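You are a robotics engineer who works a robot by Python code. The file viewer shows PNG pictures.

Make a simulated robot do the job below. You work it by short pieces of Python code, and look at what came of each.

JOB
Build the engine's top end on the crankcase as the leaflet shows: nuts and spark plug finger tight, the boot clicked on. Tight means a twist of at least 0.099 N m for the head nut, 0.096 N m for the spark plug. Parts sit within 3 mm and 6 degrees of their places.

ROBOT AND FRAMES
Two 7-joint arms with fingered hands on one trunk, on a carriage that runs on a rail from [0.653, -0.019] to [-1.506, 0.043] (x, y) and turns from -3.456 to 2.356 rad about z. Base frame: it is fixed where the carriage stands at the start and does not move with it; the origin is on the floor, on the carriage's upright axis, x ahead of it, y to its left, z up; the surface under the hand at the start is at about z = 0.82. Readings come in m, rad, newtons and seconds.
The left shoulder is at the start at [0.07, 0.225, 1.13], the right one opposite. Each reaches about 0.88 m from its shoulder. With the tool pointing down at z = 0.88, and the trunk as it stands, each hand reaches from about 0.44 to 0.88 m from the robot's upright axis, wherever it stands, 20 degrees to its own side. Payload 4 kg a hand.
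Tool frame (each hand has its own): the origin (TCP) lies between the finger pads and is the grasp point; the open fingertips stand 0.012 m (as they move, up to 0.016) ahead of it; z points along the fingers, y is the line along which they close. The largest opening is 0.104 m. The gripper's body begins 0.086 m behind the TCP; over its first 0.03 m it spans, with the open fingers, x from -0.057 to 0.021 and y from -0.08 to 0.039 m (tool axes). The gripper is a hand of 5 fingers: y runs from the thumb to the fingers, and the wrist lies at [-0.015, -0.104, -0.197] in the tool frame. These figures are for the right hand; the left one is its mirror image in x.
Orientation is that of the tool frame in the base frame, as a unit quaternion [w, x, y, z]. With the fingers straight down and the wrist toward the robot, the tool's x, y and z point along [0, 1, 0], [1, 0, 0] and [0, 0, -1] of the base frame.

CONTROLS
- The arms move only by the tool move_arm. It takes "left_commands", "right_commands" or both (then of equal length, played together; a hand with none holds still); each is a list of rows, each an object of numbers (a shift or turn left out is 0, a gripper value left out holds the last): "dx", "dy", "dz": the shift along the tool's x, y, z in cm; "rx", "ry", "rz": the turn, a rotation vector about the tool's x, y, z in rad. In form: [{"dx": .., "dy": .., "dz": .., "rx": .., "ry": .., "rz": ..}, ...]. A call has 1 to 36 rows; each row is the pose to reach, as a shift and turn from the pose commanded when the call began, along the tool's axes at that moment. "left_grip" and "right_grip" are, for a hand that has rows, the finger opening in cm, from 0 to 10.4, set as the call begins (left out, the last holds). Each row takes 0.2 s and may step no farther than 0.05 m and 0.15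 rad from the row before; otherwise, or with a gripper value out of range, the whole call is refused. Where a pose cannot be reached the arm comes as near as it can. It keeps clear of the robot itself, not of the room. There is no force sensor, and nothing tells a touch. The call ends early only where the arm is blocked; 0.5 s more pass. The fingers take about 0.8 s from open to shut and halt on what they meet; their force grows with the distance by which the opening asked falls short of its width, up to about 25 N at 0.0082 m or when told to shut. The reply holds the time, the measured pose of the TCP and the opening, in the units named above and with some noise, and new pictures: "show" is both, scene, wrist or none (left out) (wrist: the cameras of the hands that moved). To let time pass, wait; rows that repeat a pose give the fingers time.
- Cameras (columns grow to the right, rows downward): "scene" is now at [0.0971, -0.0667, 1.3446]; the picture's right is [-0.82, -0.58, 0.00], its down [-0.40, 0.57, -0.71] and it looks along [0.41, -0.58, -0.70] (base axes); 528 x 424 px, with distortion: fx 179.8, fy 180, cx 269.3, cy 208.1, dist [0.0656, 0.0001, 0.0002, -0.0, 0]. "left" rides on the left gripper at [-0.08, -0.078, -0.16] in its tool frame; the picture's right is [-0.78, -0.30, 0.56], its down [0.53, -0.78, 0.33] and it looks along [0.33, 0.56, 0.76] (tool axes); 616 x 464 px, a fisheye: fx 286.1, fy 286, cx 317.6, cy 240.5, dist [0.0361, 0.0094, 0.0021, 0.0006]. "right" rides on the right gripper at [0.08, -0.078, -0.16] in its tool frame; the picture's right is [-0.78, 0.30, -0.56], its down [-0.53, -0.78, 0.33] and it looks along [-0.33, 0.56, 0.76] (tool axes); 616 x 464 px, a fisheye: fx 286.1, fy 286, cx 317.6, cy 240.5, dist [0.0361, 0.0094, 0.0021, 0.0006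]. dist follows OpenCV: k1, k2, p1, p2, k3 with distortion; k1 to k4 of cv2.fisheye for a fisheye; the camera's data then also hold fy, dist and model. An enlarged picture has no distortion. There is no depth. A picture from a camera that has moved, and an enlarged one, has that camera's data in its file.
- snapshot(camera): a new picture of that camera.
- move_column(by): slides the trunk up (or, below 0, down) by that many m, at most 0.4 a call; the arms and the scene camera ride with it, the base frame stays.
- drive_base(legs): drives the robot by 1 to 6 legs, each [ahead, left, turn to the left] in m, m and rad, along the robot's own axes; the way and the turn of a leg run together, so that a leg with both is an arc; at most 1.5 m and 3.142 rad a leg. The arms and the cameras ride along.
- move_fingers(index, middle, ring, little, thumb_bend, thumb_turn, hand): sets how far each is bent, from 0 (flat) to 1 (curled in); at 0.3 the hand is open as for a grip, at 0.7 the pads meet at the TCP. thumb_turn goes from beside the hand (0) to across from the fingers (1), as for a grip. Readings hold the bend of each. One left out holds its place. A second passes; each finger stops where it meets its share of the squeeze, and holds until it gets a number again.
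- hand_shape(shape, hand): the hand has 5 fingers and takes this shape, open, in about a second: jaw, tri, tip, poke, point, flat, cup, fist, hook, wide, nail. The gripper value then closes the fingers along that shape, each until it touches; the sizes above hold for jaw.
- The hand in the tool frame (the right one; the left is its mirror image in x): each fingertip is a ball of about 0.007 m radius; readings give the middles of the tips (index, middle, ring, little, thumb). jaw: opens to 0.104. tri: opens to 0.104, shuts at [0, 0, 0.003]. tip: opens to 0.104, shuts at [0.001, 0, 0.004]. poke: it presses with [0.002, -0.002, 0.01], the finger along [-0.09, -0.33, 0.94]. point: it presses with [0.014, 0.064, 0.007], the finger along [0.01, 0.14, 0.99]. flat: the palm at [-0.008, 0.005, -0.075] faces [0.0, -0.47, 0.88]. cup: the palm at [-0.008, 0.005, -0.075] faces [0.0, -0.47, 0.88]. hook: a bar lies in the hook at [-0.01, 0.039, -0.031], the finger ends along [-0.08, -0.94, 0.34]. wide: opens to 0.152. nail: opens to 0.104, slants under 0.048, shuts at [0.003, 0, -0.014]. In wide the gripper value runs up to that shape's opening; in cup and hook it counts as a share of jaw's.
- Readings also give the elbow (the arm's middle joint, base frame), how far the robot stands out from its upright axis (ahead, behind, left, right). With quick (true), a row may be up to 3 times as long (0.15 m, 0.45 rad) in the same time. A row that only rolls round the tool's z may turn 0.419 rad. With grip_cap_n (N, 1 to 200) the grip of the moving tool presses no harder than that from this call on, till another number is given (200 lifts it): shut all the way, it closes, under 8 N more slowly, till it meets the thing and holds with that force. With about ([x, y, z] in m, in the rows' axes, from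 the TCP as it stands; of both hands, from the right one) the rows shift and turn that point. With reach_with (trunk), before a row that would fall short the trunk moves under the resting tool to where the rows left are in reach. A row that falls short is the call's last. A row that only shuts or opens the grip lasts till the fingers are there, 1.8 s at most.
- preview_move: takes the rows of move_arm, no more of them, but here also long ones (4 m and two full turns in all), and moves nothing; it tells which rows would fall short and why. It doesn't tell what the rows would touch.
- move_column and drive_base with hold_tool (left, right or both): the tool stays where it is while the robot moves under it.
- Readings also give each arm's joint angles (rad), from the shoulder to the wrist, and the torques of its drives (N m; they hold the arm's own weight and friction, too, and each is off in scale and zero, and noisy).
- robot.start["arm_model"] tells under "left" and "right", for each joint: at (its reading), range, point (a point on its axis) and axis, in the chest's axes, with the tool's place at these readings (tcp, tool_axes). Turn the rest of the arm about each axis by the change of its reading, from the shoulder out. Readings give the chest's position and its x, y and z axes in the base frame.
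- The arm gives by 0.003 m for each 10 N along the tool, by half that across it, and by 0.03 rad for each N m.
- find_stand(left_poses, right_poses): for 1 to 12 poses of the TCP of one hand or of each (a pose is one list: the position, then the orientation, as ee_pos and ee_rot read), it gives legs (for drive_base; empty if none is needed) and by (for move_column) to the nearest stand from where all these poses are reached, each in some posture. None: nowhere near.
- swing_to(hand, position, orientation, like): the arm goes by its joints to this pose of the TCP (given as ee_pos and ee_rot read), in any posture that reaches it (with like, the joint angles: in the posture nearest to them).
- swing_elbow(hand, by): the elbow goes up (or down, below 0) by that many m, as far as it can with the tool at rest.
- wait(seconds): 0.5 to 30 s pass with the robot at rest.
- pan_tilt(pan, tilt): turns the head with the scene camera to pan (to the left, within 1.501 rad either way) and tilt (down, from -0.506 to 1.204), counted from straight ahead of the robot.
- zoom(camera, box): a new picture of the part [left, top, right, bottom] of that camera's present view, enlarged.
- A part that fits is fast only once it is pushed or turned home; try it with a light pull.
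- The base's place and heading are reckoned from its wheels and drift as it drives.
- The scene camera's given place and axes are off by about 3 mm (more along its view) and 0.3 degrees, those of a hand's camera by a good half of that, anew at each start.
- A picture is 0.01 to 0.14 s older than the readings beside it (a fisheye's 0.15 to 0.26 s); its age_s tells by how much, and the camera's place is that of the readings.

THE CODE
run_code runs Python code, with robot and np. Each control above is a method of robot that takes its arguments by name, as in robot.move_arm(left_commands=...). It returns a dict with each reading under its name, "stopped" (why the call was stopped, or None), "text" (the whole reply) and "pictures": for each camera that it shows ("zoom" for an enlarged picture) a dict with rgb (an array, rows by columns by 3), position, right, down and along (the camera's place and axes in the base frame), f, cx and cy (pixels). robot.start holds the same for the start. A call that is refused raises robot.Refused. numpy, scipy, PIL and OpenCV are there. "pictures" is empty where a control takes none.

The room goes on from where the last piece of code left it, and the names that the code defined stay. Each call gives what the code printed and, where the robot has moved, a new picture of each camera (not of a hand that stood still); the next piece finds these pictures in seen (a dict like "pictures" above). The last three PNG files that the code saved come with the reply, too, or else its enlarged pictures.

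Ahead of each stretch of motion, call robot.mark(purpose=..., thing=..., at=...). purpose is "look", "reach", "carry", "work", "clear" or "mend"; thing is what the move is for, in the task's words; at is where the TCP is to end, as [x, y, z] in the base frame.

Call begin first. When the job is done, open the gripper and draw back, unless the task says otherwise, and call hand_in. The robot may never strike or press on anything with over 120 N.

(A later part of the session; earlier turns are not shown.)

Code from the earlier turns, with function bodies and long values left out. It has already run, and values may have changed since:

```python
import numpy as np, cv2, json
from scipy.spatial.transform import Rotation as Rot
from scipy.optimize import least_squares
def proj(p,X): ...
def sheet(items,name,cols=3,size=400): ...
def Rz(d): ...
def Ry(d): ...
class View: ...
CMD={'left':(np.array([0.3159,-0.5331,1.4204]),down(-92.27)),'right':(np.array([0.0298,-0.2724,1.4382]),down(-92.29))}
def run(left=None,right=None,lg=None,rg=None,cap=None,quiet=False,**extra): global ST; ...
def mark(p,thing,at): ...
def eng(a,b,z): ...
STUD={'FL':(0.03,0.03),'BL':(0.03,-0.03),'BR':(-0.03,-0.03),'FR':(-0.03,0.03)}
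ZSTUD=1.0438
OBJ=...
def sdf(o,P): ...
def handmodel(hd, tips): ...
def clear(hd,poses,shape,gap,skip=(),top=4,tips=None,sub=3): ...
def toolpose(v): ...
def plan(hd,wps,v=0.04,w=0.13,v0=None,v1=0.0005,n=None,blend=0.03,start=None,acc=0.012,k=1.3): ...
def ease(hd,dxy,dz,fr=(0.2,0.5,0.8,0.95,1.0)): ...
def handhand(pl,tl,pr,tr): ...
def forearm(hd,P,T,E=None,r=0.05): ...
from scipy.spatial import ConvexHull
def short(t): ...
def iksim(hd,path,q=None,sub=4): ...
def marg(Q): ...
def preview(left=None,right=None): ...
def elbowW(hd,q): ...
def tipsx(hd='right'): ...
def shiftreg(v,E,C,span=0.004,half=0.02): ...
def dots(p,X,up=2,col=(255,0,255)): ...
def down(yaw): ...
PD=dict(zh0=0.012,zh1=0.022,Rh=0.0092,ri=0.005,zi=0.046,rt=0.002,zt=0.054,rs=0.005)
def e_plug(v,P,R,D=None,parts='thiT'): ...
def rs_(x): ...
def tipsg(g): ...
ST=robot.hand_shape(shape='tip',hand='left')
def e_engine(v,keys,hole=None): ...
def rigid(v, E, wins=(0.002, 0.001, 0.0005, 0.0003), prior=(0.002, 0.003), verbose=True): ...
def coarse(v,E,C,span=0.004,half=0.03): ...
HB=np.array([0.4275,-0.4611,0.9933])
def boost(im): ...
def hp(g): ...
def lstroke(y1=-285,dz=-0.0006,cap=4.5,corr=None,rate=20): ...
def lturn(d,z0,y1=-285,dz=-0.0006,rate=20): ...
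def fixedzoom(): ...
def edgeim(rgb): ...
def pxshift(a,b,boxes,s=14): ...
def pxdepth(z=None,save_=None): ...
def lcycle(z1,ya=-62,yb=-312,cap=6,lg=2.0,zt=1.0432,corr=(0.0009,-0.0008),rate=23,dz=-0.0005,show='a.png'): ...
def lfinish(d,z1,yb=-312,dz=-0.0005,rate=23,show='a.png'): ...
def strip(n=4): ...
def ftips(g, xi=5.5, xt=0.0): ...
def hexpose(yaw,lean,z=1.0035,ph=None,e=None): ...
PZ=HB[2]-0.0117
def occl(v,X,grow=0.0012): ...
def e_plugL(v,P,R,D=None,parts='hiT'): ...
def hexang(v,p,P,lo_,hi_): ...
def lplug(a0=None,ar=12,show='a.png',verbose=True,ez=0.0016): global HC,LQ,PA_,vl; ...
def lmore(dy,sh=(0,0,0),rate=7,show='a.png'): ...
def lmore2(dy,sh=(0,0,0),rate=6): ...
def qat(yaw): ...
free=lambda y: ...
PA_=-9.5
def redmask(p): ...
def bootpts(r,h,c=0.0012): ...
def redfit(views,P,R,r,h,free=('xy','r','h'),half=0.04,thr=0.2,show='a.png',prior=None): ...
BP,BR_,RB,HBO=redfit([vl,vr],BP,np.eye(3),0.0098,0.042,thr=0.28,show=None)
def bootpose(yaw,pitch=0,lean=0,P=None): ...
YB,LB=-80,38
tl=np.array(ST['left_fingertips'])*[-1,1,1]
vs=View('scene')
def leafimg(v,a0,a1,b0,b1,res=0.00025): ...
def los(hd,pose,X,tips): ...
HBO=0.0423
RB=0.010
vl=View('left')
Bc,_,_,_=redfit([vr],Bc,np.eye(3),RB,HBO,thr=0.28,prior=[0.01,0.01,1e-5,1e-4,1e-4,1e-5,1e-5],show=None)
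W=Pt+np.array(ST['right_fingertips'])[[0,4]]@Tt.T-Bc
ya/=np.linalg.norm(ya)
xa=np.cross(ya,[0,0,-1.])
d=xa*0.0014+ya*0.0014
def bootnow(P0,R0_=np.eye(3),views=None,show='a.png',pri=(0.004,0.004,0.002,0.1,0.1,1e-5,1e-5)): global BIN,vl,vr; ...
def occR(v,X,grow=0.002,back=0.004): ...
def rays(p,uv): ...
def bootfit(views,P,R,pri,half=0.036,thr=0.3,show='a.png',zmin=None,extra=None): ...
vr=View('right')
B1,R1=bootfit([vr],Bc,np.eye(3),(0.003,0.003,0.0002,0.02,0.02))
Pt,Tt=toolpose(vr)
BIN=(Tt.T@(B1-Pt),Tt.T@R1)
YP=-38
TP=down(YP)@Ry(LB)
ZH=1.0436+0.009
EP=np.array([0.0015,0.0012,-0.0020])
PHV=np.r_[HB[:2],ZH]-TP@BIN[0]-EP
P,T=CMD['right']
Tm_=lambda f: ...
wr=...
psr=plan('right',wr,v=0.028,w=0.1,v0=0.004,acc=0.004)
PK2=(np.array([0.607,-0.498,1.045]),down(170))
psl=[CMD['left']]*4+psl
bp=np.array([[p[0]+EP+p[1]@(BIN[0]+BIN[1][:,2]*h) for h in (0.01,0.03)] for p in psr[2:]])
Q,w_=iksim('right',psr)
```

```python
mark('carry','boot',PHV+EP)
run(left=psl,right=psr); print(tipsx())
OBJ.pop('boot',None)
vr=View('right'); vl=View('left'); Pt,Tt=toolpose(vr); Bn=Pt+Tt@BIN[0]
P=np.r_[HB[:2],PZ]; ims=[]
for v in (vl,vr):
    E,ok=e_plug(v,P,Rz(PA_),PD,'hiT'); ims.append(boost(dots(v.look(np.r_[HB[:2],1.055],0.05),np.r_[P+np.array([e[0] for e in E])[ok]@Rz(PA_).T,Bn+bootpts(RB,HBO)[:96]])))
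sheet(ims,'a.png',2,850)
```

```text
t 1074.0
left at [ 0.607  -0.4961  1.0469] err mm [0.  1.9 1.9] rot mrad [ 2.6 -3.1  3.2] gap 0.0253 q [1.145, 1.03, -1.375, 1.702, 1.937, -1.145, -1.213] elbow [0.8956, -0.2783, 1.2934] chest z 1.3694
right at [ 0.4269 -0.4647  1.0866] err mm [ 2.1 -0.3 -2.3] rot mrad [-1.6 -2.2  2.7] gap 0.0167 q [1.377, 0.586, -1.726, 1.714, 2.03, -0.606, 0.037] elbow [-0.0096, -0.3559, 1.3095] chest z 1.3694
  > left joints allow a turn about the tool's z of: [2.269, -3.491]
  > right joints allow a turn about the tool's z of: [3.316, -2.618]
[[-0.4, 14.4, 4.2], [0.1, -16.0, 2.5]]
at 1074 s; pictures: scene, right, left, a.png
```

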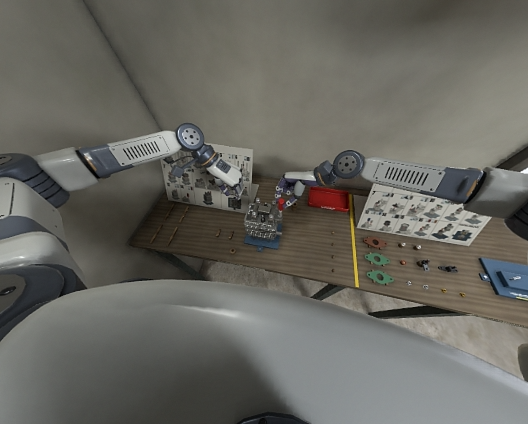

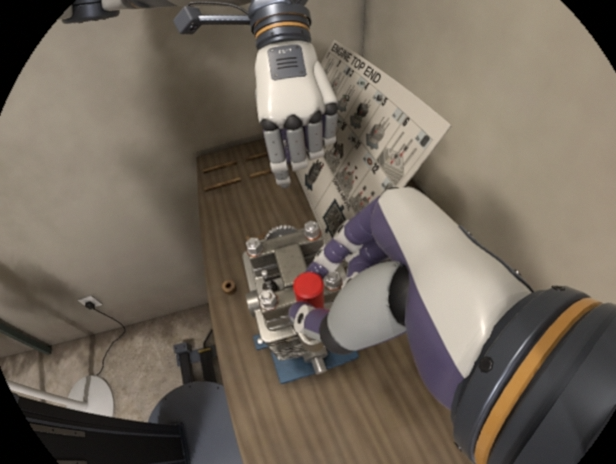

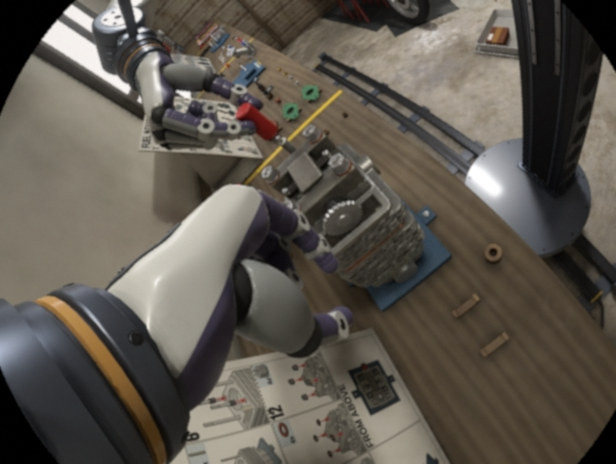

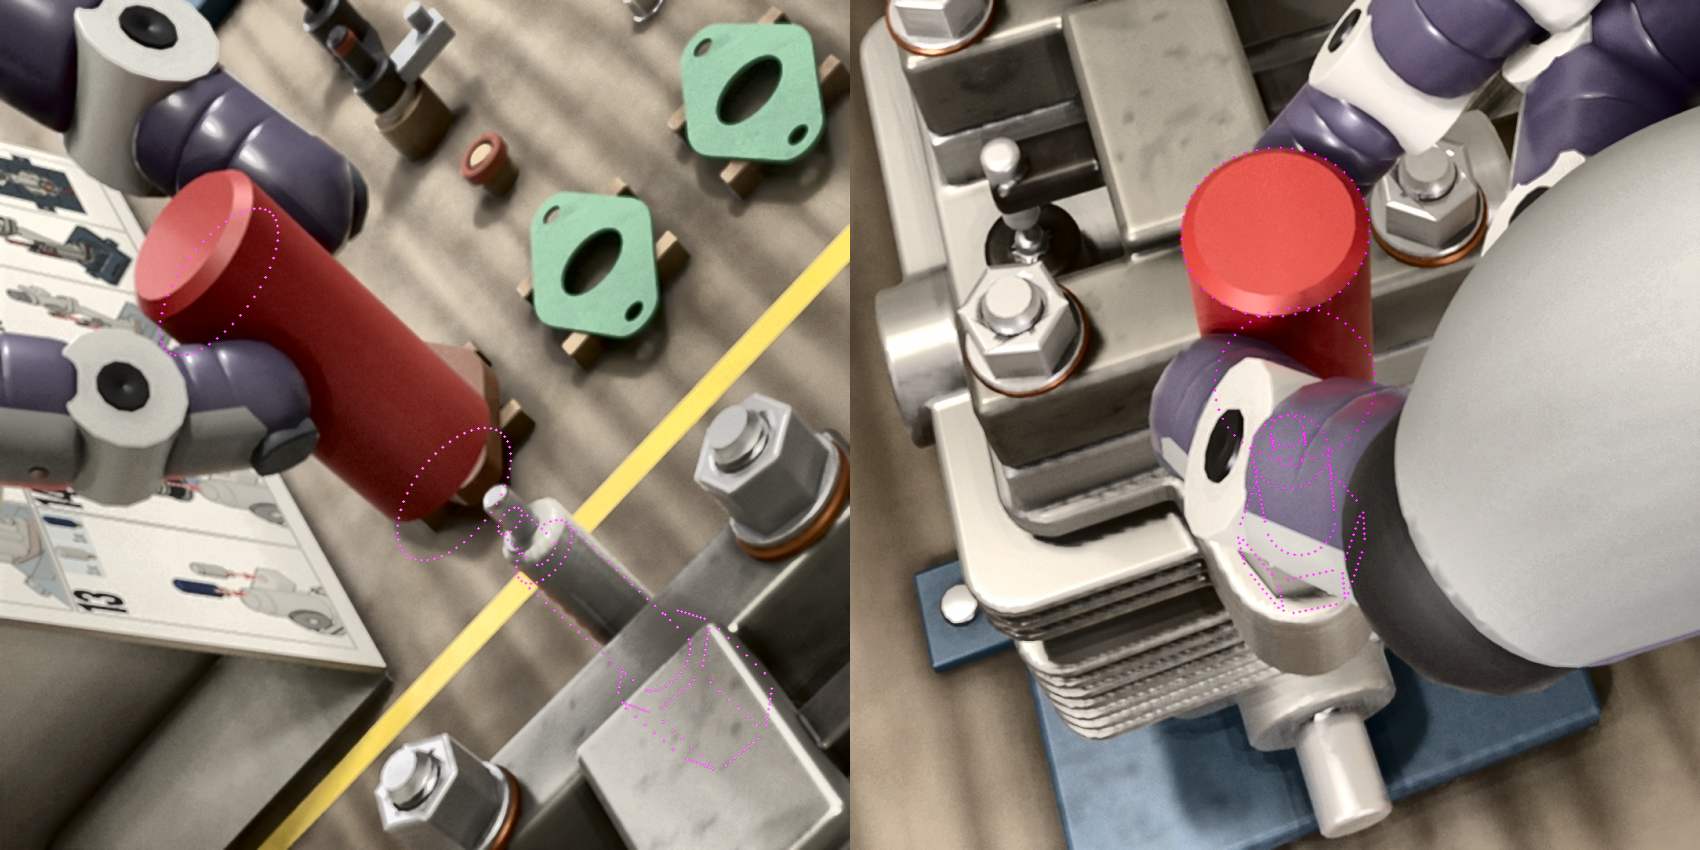

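```python
def plugE(v,zmin=0.043): P=np.r_[HB[:2],PZ]; return [(P+e[0],e[1]) for e,o_ in zip(*e_plug(v,P,np.eye(3),PD,'iT')) if o_ and e[0][2]>zmin]
def regboth(verbose=True,plug=True):
    global vr,vl
    vr=View('right'); vl=View('left')
    for v,k0 in ((vr,'FR'),(vl,'FR')):
        a=coarse(v,e_engine(v,[k0]),eng(*STUD[k0],ZSTUD-0.006),span=0.006,half=0.022); E=e_engine(v,['FR','BR','FL','BL']); X=np.array([e[0] for e in E]); k_=~occR(v,X); rigid(v,[e for e,k in zip(E,k_) if k],wins=(0.001,0.0006,0.0003),prior=(0.002,0.002),verbose=verbose)
        if verbose: print('    coarse',a)
    if plug: print('    plug top against the nuts in the left view',shiftreg(vl,plugE(vl),np.r_[HB[:2],1.037],span=0.003,half=0.016))
regboth()
Pt,Tt=toolpose(vr); print('true-cmd',np.round((Pt-CMD['right'][0])*1000,1))
B2,R2=bootfit([vl,vr],Pt+Tt@BIN[0],Tt@BIN[1],(0.003,0.003,0.003,0.1,0.1),extra=np.array([e[0] for e in plugE(vl)+e_engine(vl,['FR','BR'])]),half=0.042)
print('mouth - axis',np.round((B2[:2]-HB[:2])*1000,2),'in tool',np.round(Tt.T@(B2-Pt)*1000,1))
```

```text
right rigid 457 [-0.12  0.04  0.22 -0.06 -0.09  0.65] med 0.071
    coarse (array([2.1, 0.3, 1.1]), 0.454)
  left rigid 527 [-0.91  0.44 -0.32  1.26 -1.07  2.61] med 0.094
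    coarse (array([-1.7,  0.8,  2.4]), 0.342)
    plug top against the nuts in the left view (array([-0.0002,  0.    ,  0.0002]), 0.359)
true-cmd [ 1.1 -1.2 -2.5]
boot foot [ 0.4271 -0.4622  1.0537] top z 1.0959 axis [-0.017 -0.027] n [155, 89] med 0.15
mouth - axis [-0.45 -1.13] in tool [-17.5  -1.2  27.9]
at 1074 s; pictures: a.png
```

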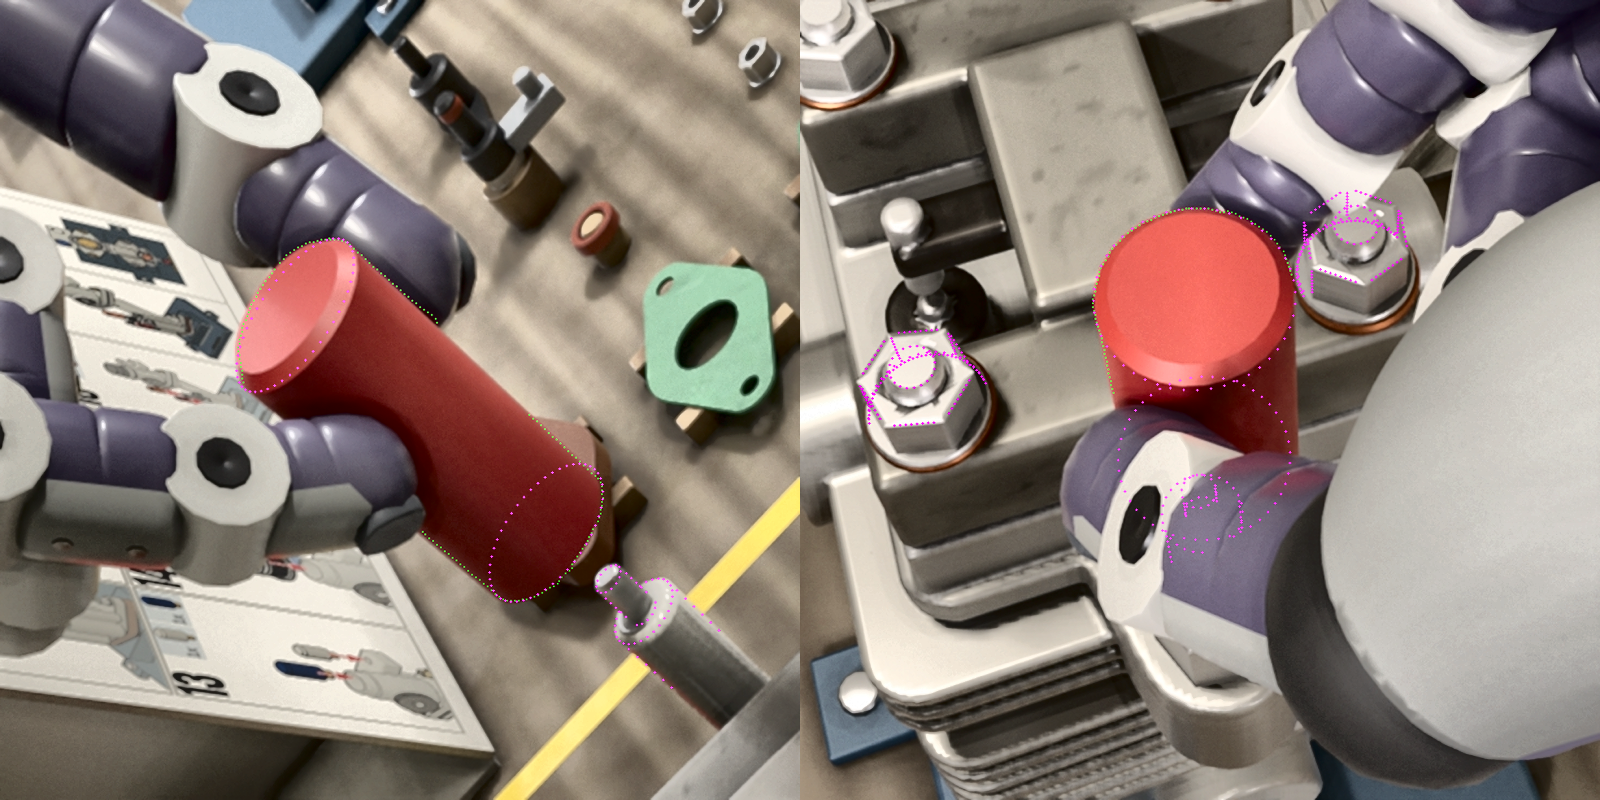

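```python
def regscene():
    global vs
    vs=View('scene'); P=np.r_[HB[:2],PZ]; Rn=Rz(PA_); E=[(P+Rn@e[0],Rn@e[1]) for e,o_ in zip(*e_plug(vs,P,Rn,PD,'h')) if o_]+e_engine(vs,['FR','BR'])
    print('   scene',coarse(vs,E,HB+[0.015,0,0.03],span=0.008,half=0.06)); return E
Es=regscene()
B3,R3=bootfit([vl,vr,vs],B2,R2,(0.003,0.003,0.003,0.1,0.1),extra=np.array([e[0] for e in plugE(vs,0.028)+Es]),half=0.06)
print('mouth - axis',np.round((B3[:2]-HB[:2])*1000,2))
sheet([boost(dots(vs.look(HB+[0.005,0,0.05],0.06),np.r_[np.array([e[0] for e in plugE(vs,0.028)+Es])[::2],(B3+bootpts(RB,HBO)[:96]@R3.T)[::2]]))],'a.png',1,1000)
```

```text
scene (array([-0.,  0., -0.]), 0.303)
boot foot [ 0.4261 -0.4623  1.0534] top z 1.0957 axis [ 0.018 -0.024] n [106, 61, 89] med 0.22
mouth - axis [-1.4  -1.21]
at 1074 s; pictures: a.png
```

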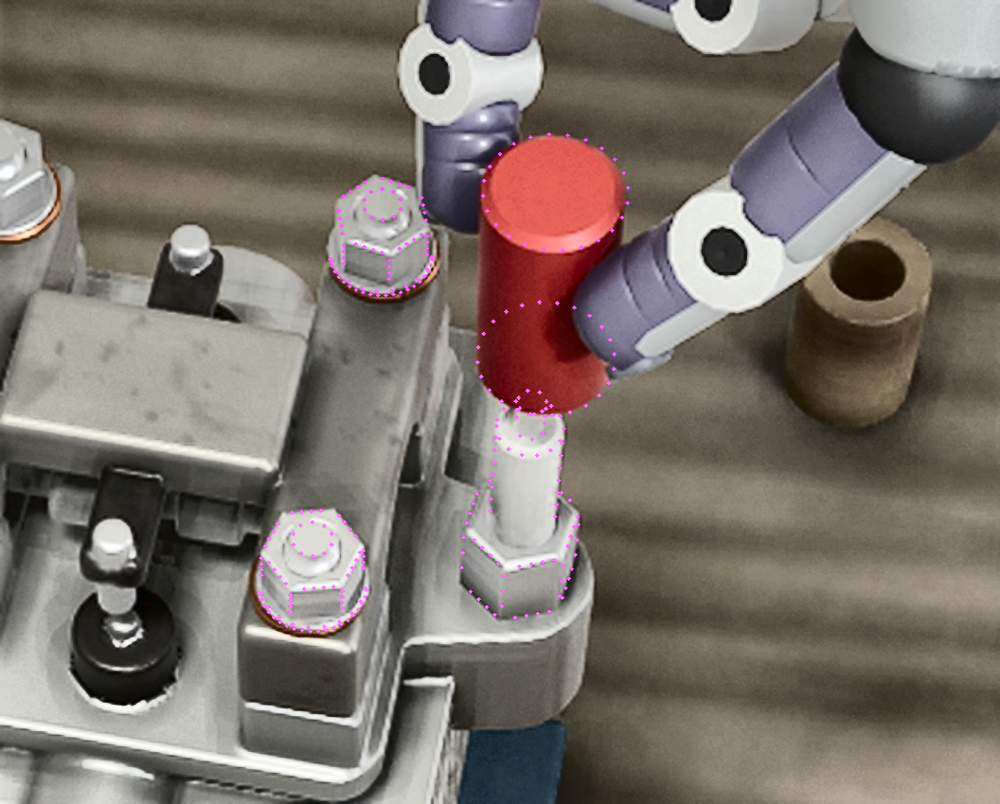

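```python
def bootmove(B,R,zto,gain=1.0,tilt=1.0,fr=(0.15,0.4,0.7,0.9,1.0)):
    P,T=CMD['right']; Pt=toolpose(vr)[0]; e=Pt-P; rv=np.cross(R[:,2],[0,0,1.])*tilt; d=np.r_[(HB[:2]-B[:2])*gain,zto-B[2]]; C=B-e; ps=[]
    for i,f in enumerate(fr):
        g=min(1,(i+1)/2); Rm=Rot.from_rotvec(rv*g).as_matrix(); ps.append((C+Rm@(P-C)+d*[g,g,f],Rm@T))
    return ps
def bootstate(pri=(0.003,0.003,0.003,0.06,0.06),dz=0,zmin=None,show='a.png',plug=False):
    global BN,RN,BIN
    regboth(False,plug); Es=regscene(); Pt,Tt=toolpose(vr)
    BN,RN=bootfit([vl,vr,vs],Pt+Tt@BIN[0]+[0,0,dz],Tt@BIN[1],pri,half=0.042,show=None,zmin=zmin); B0_=BIN[0]; BIN=(Tt.T@(BN-Pt),Tt.T@RN)
    print('   mouth - axis',np.round((BN[:2]-HB[:2])*1000,2),'slid in hand',np.round(Tt@(BIN[0]-B0_)*1000,1),'true-cmd',np.round((Pt-CMD['right'][0])*1000,1),'tips',tipsx(),'tq',ST['right_joint torques'])
    if show: sheet([boost(dots(v.look(np.r_[HB[:2],BN[2]+0.012],0.04),np.r_[np.array([e[0] for e in plugE(v,0.028)])[::2],(BN+bootpts(RB,HBO,0.0015)[:96]@RN.T)[::2]])) for v in (vl,vs,vr)],show,3,620)
Pt,Tt=toolpose(vr); BN=(B2+2*B3)/3; RN=Rot.from_rotvec([0.025,0.006,0]).as_matrix(); print(RN[:,2]); BIN=(Tt.T@(BN-Pt),Tt.T@RN)
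ps=bootmove(BN,RN,1.0388); mark('carry','boot',ps[-1][0]+[0,0,-0.024]); run(right=ps,quiet=True); bootstate()
```

```text
[ 0.006  -0.025   0.9997]
   scene (array([-0.,  0., -0.]), 0.286)
boot foot [ 0.4282 -0.4587  1.0397] top z 1.0820 axis [0.028 0.007] n [165, 89, 120] med 0.16
   mouth - axis [0.73 2.39] slid in hand [-1.1 -0.7 -0.2] true-cmd [ 3.   1.7 -1.4] tips [[-0.4, 14.4, 4.2], [0.1, -16.0, 2.5]] tq [18.37, 0.97, 6.09, 1.38, 0.39, 0.48, -0.02]
at 1075 s; pictures: scene, right, a.png
```

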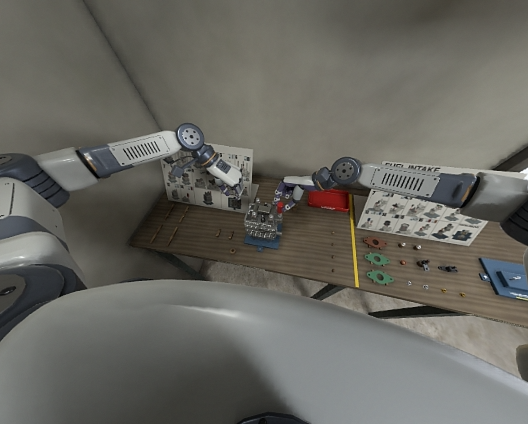

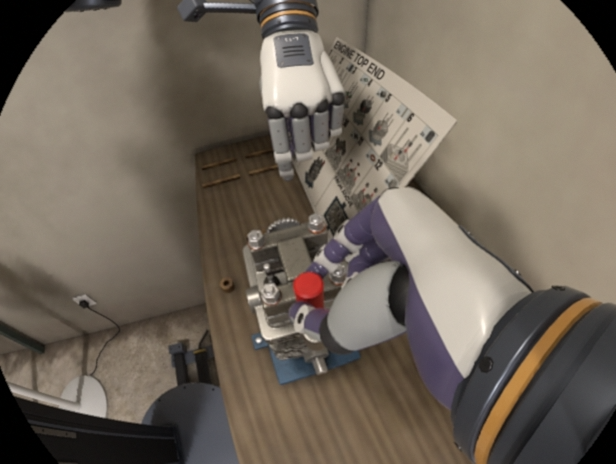

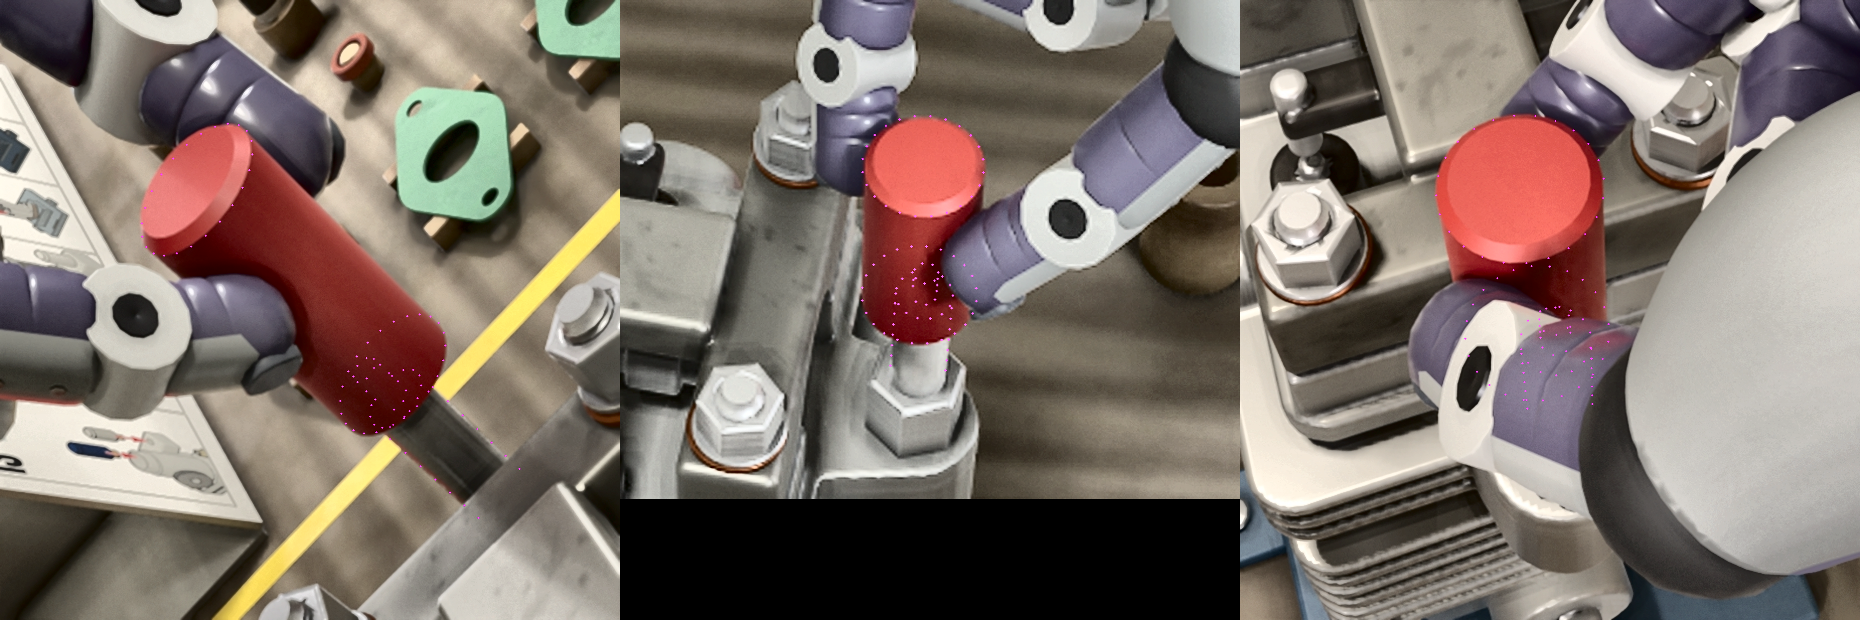

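```python
ps=bootmove(BN,RN,1.0370,tilt=0.7,fr=(0.1,0.4,0.8,1.0)); run(right=ps,quiet=True); bootstate()
```

```text
scene (array([-0.1, -0. , -0. ]), 0.293)
boot foot [ 0.4264 -0.4623  1.037 ] top z 1.0793 axis [ 0.009 -0.024] n [163, 90, 125] med 0.14
   mouth - axis [-1.11 -1.21] slid in hand [0.1 0.9 0.6] true-cmd [ 1.7 -0.3 -2.1] tips [[-0.4, 14.4, 4.2], [0.5, -16.3, 2.3]] tq [17.64, -0.19, 5.11, 1.66, 0.21, 0.33, -0.01]
at 1077 s; pictures: scene, right, a.png
```

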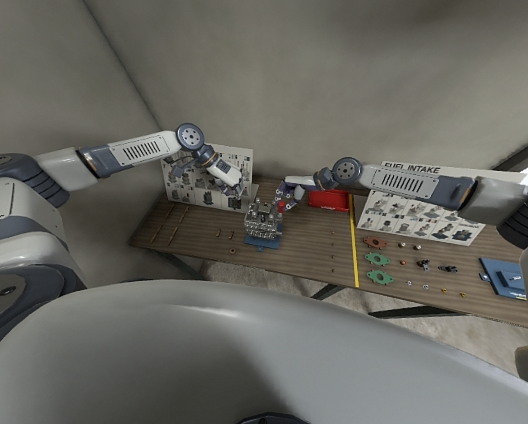

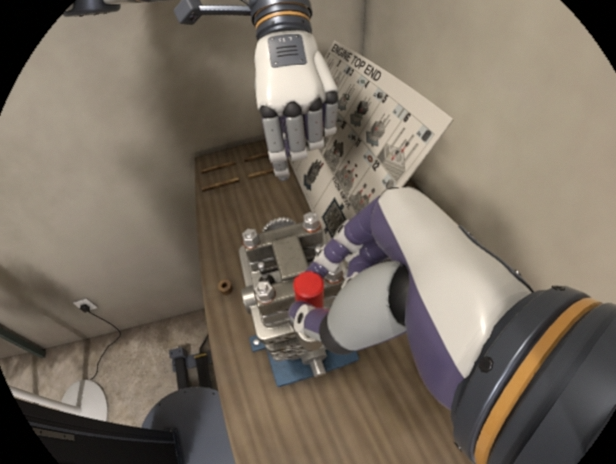

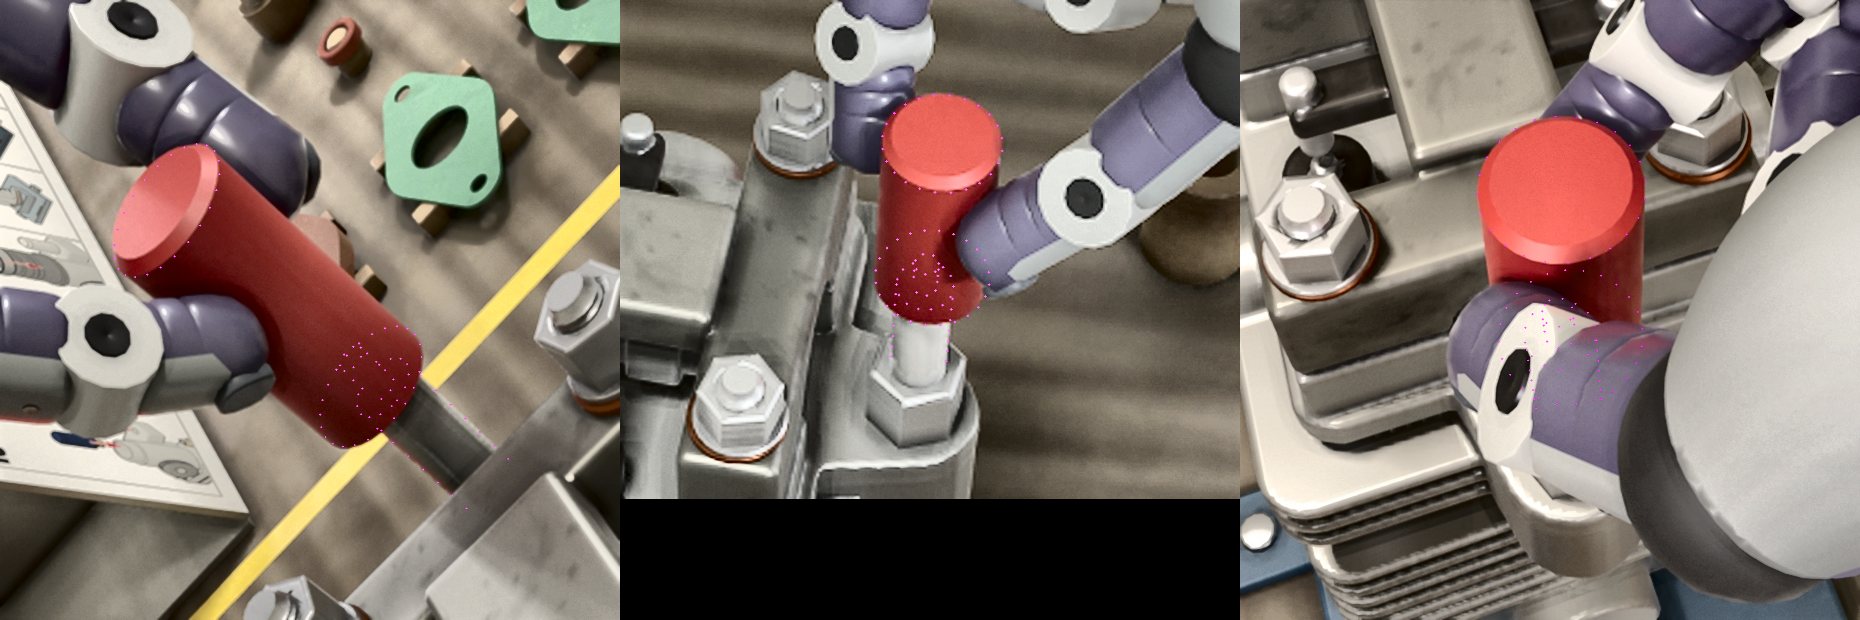

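```python
ps=bootmove(BN,RN,1.0320,gain=0.5,tilt=0.0,fr=(0.03,0.1,0.35,0.7,1.0)); run(right=ps,quiet=True); bootstate()
```

```text
scene (array([-0.1, -0. , -0. ]), 0.285)
boot foot [ 0.427  -0.4607  1.0313] top z 1.0735 axis [ 0.046 -0.038] n [161, 98, 125] med 0.16
   mouth - axis [-0.51  0.42] slid in hand [-0.8  0.7  0.1] true-cmd [ 2.5  0.1 -2.9] tips [[0.8, 14.2, 2.8], [0.1, -16.9, 2.3]] tq [19.05, 0.09, 5.94, 1.78, 0.39, 0.55, 0.04]
at 1078 s; pictures: scene, right, a.png
```

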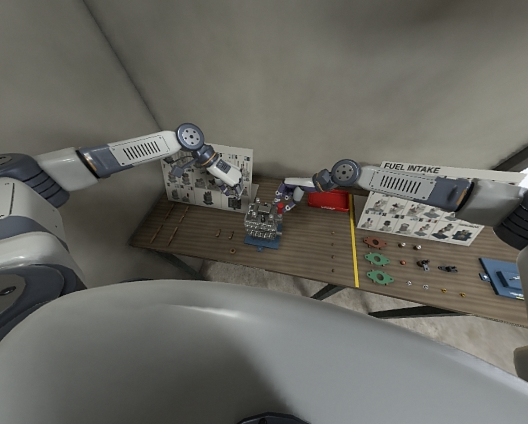

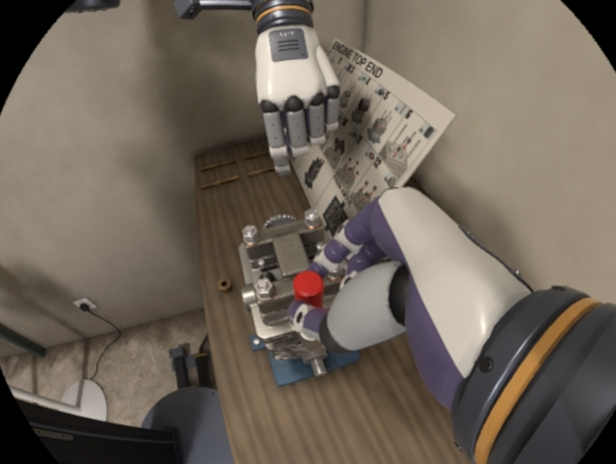

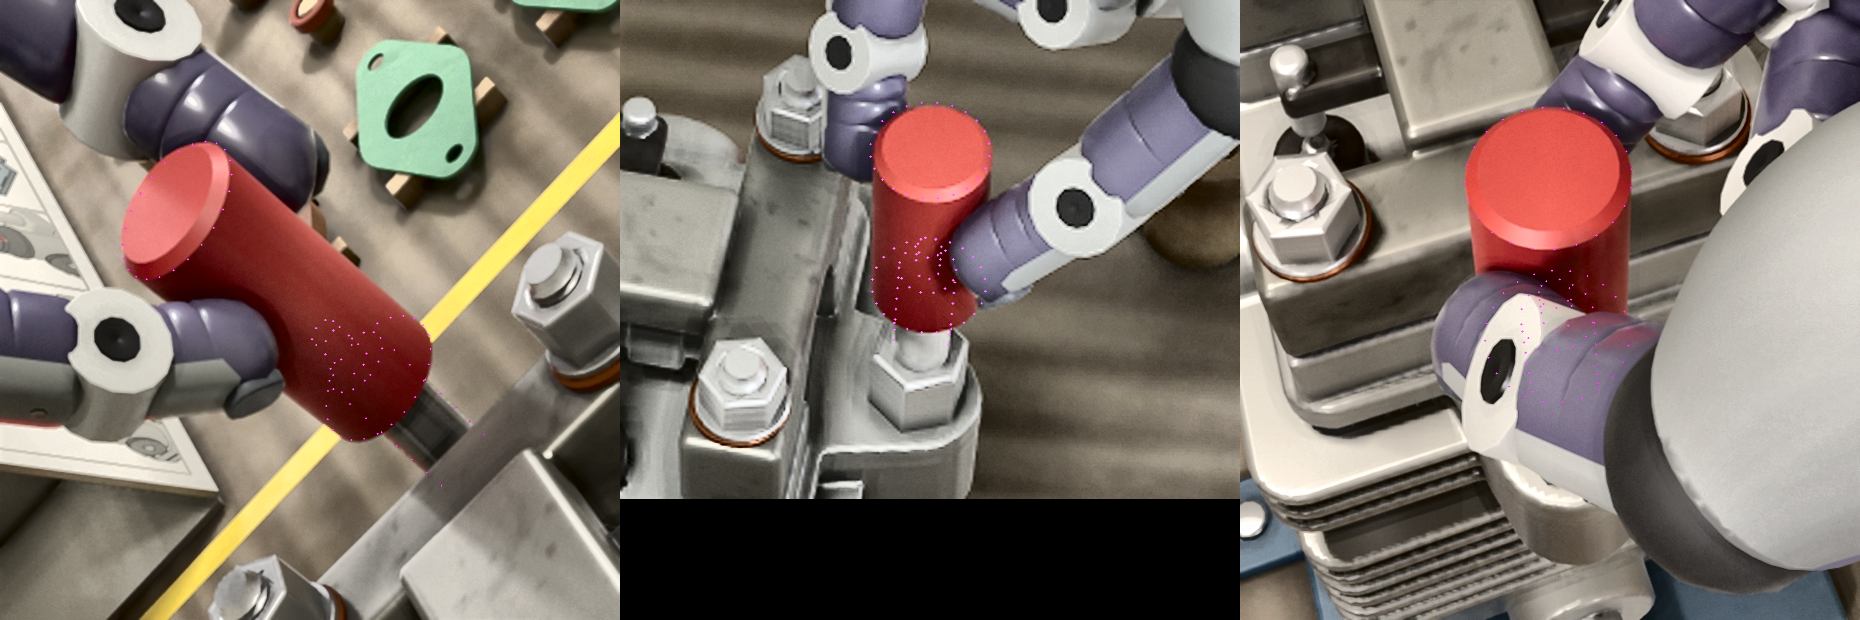

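```python
ps=ease('right',(-0.0005,0.0006),1.0140-BN[2],fr=(0.1,0.3,0.5,0.7,0.85,1.0)); mark('work','boot',ps[-1][0]); run(right=ps,quiet=True); bootstate(pri=(0.002,0.002,0.005,0.06,0.06),dz=0.001,zmin={'left':0.014})
```

```text
scene (array([-0.,  0., -0.]), 0.281)
boot foot [ 0.4268 -0.4605  1.0165] top z 1.0588 axis [ 0.03  -0.005] n [77, 89, 115] med 0.08
   mouth - axis [-0.73  0.63] slid in hand [ 0.2 -0.6  0.4] true-cmd [ 2.7  0.3 -0.7] tips [[0.8, 14.2, 2.8], [1.3, -16.4, 3.4]] tq [17.45, 0.1, 5.04, 1.69, 0.2, 0.37, -0.05]
at 1080 s; pictures: scene, right, a.png
```

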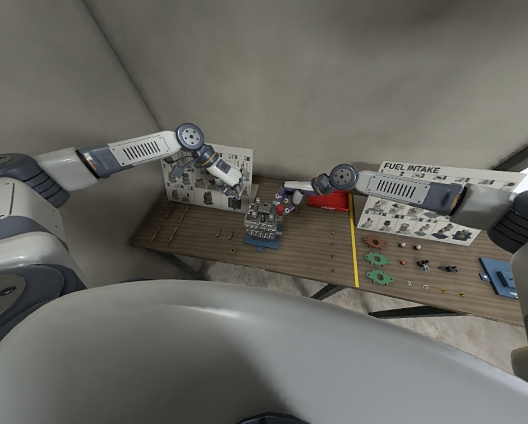

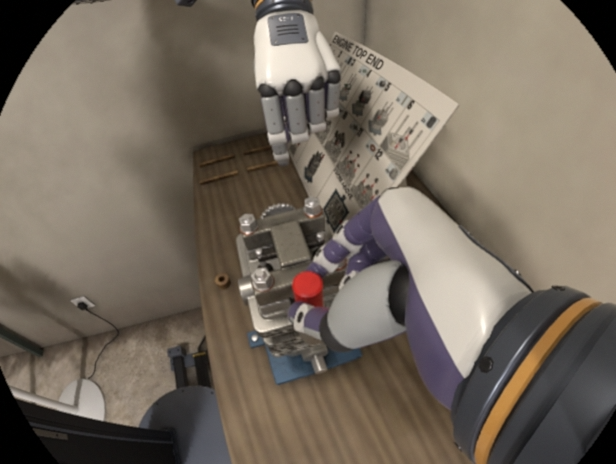

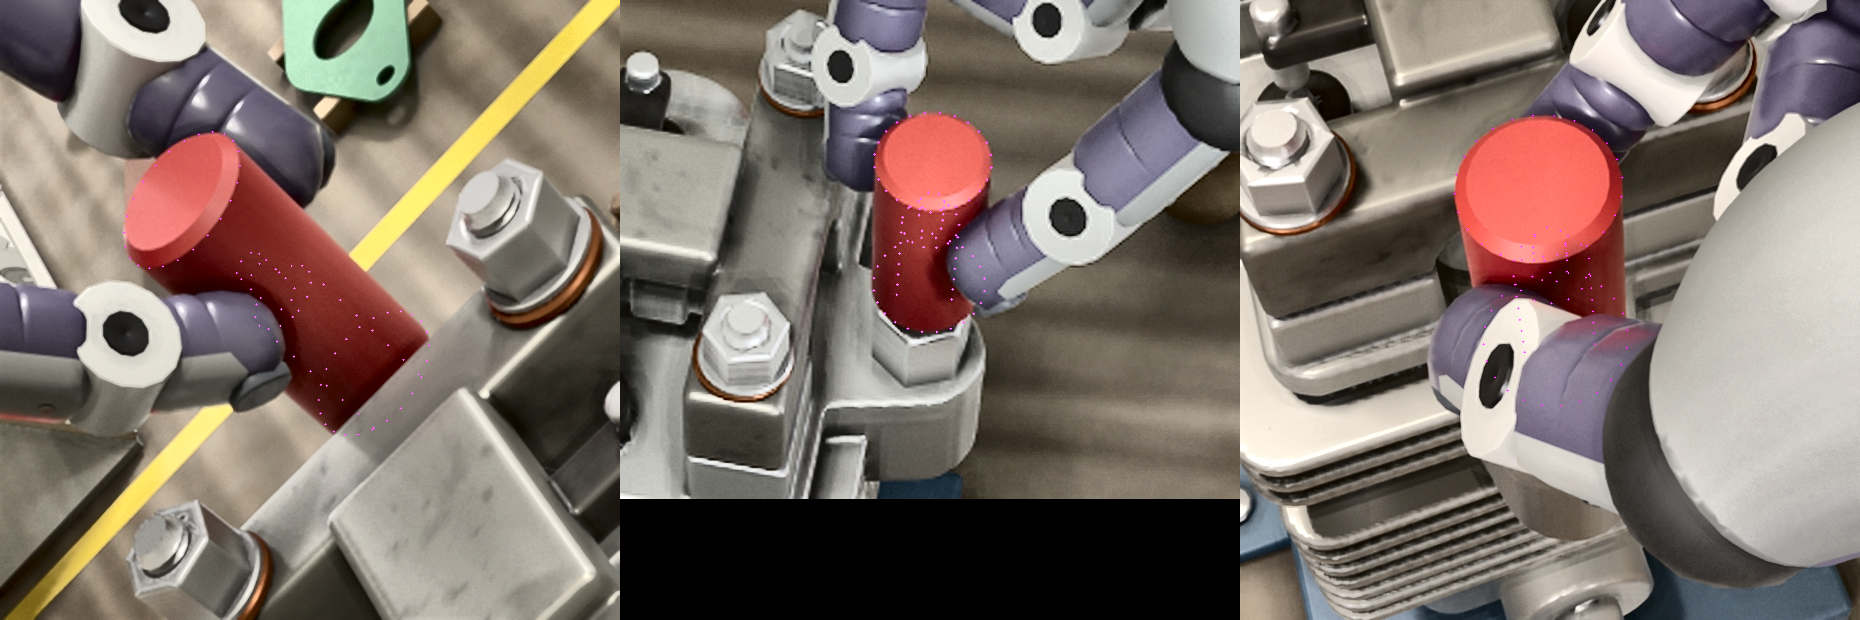

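```python
ps=ease('right',(0,0),-0.003,fr=(0.4,0.8,1.0)); run(right=ps,quiet=True); bootstate(pri=(0.002,0.002,0.005,0.06,0.06),zmin={'left':0.016})
```

```text
scene (array([-0.1,  0.1, -0.1]), 0.273)
boot foot [ 0.4275 -0.4607  1.0165] top z 1.0587 axis [ 0.018 -0.001] n [72, 96, 115] med 0.10
   mouth - axis [-0.03  0.36] slid in hand [ 0.3 -0.5  4.1] true-cmd [ 3.   0.6 -2. ] tips [[-0.2, 14.7, 4.3], [0.9, -14.6, 3.3]] tq [16.99, 0.66, 4.49, 1.5, 0.07, 0.23, -0.11]
at 1081 s; pictures: scene, right, a.png
```

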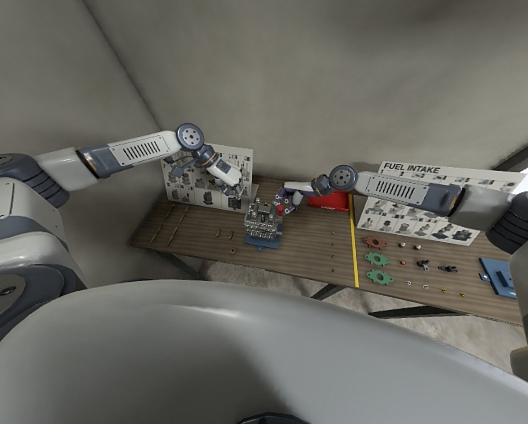

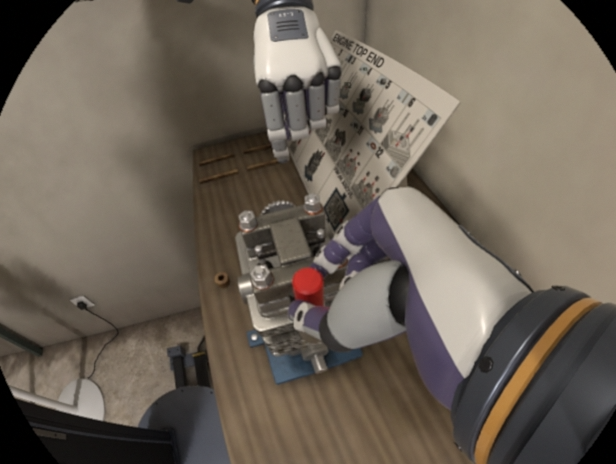

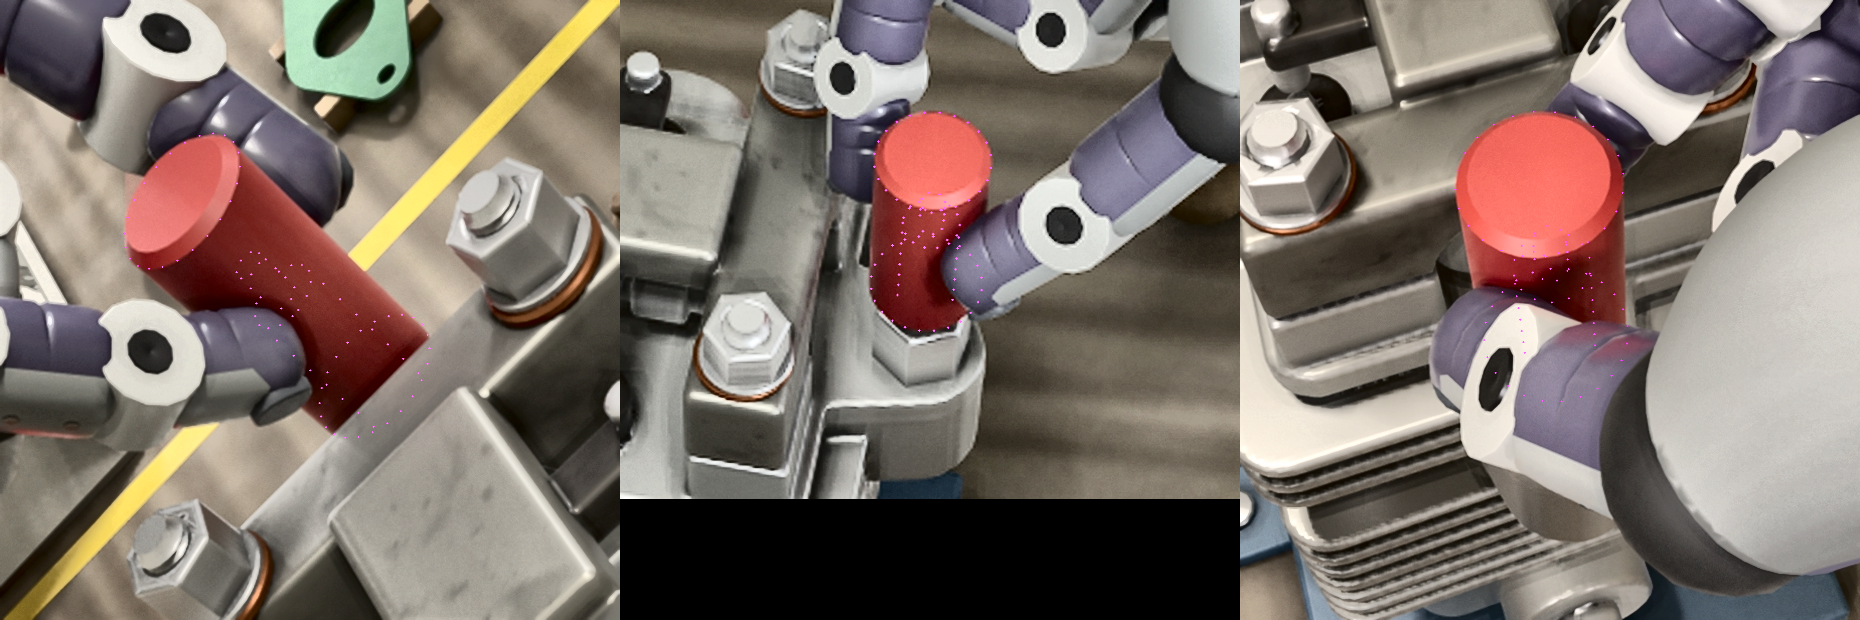

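```python
OBJ['boot']=('cyl',HB[:2].copy(),0.010,1.0165,1.0587)
PB=np.array([0,-0.0005,0.0035]); EP=np.array([0.0024,0.0004,-0.0018]); LP=8
def overboot(z,lean=LP,yaw=YP,e=None): T=down(yaw)@Ry(lean); return np.r_[HB[:2],z]-T@PB-(EP if e is None else e),T
P,T=CMD['right']; pre=[(P+[0,0,0.0003],T),(P+[0,0,0.002],T)]
ps=pre+plan('right',[overboot(1.058,28)+(0.005,),overboot(1.0715)],v=0.007,w=0.13,start=pre[-1],v0=0.004)
print(len(ps),short(preview(right=ps+[overboot(1.05)])),clear('right',[(p[0]+EP,p[1]) for p in ps[1:]],'tip',0.028,tips=tipsg(0.028),top=3),min(handhand(CMD['left'],tl,b,tipsg(0.028)) for b in ps))
Q,w_=iksim('right',ps+[overboot(1.05)]); print(marg(Q),w_)
mark('reach','boot',overboot(1.066)[0]+EP)
run(right=ps,rg=2.8,cap=200,quiet=True); print(ST['t'],tipsx())
def bootfix(pri=(0.001,0.001,0.004,0.03,0.03),show='a.png',useR=True):
    global BN,RN
    regboth(False,False); regscene(); Pt,Tt=toolpose(vr)
    BN,RN=bootfit([vl,vs]+([vr] if useR else []),np.r_[HB[:2],BN[2]],np.eye(3),pri,half=0.036,show=None,zmin={'left':0.018}); W=Pt+np.array(ST['right_fingertips'])[[0,4]]@Tt.T-(BN+RN[:,2]*HBO)
    print('   mouth - axis',np.round((BN[:2]-HB[:2])*1000,2),'tips - top',np.round(W*1000,1).tolist(),'true-cmd',np.round((Pt-CMD['right'][0])*1000,1),'tq',ST['right_joint torques'])
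    if show: sheet([boost(dots(v.look(np.r_[HB[:2],1.04],0.04),(BN+bootpts(RB,HBO,0.0015)[:96]@RN.T)[::2])) for v in (vl,vs,vr)],show,3,620)
    return W
W=bootfix()
```

```text
9 every row is in reach [(3.2, 'boot', 'thumb'), (5.5, 'nutBR', 'f0'), (7.8, 'railR', 'f0')] (np.float64(105.4), 'f1', 'f0')
[1.33 0.87 0.59 0.55 0.85 1.38 2.14] 0.0
1083.5 [[-0.2, 21.1, 4.1], [0.7, -22.7, 2.9]]
   scene (array([-0.2, -0. , -0. ]), 0.274)
boot foot [ 0.4279 -0.461   1.0162] top z 1.0585 axis [0.002 0.007] n [128, 129, 149] med 0.11
   mouth - axis [0.39 0.11] tips - top [[17.3, -14.1, 12.1], [-16.9, 13.2, 13.3]] true-cmd [ 3.2  0.  -2.1] tq [18.44, -0.22, 5.85, 0.16, -0.06, 0.41, 0.07]
at 1084 s; pictures: scene, right, a.png
```

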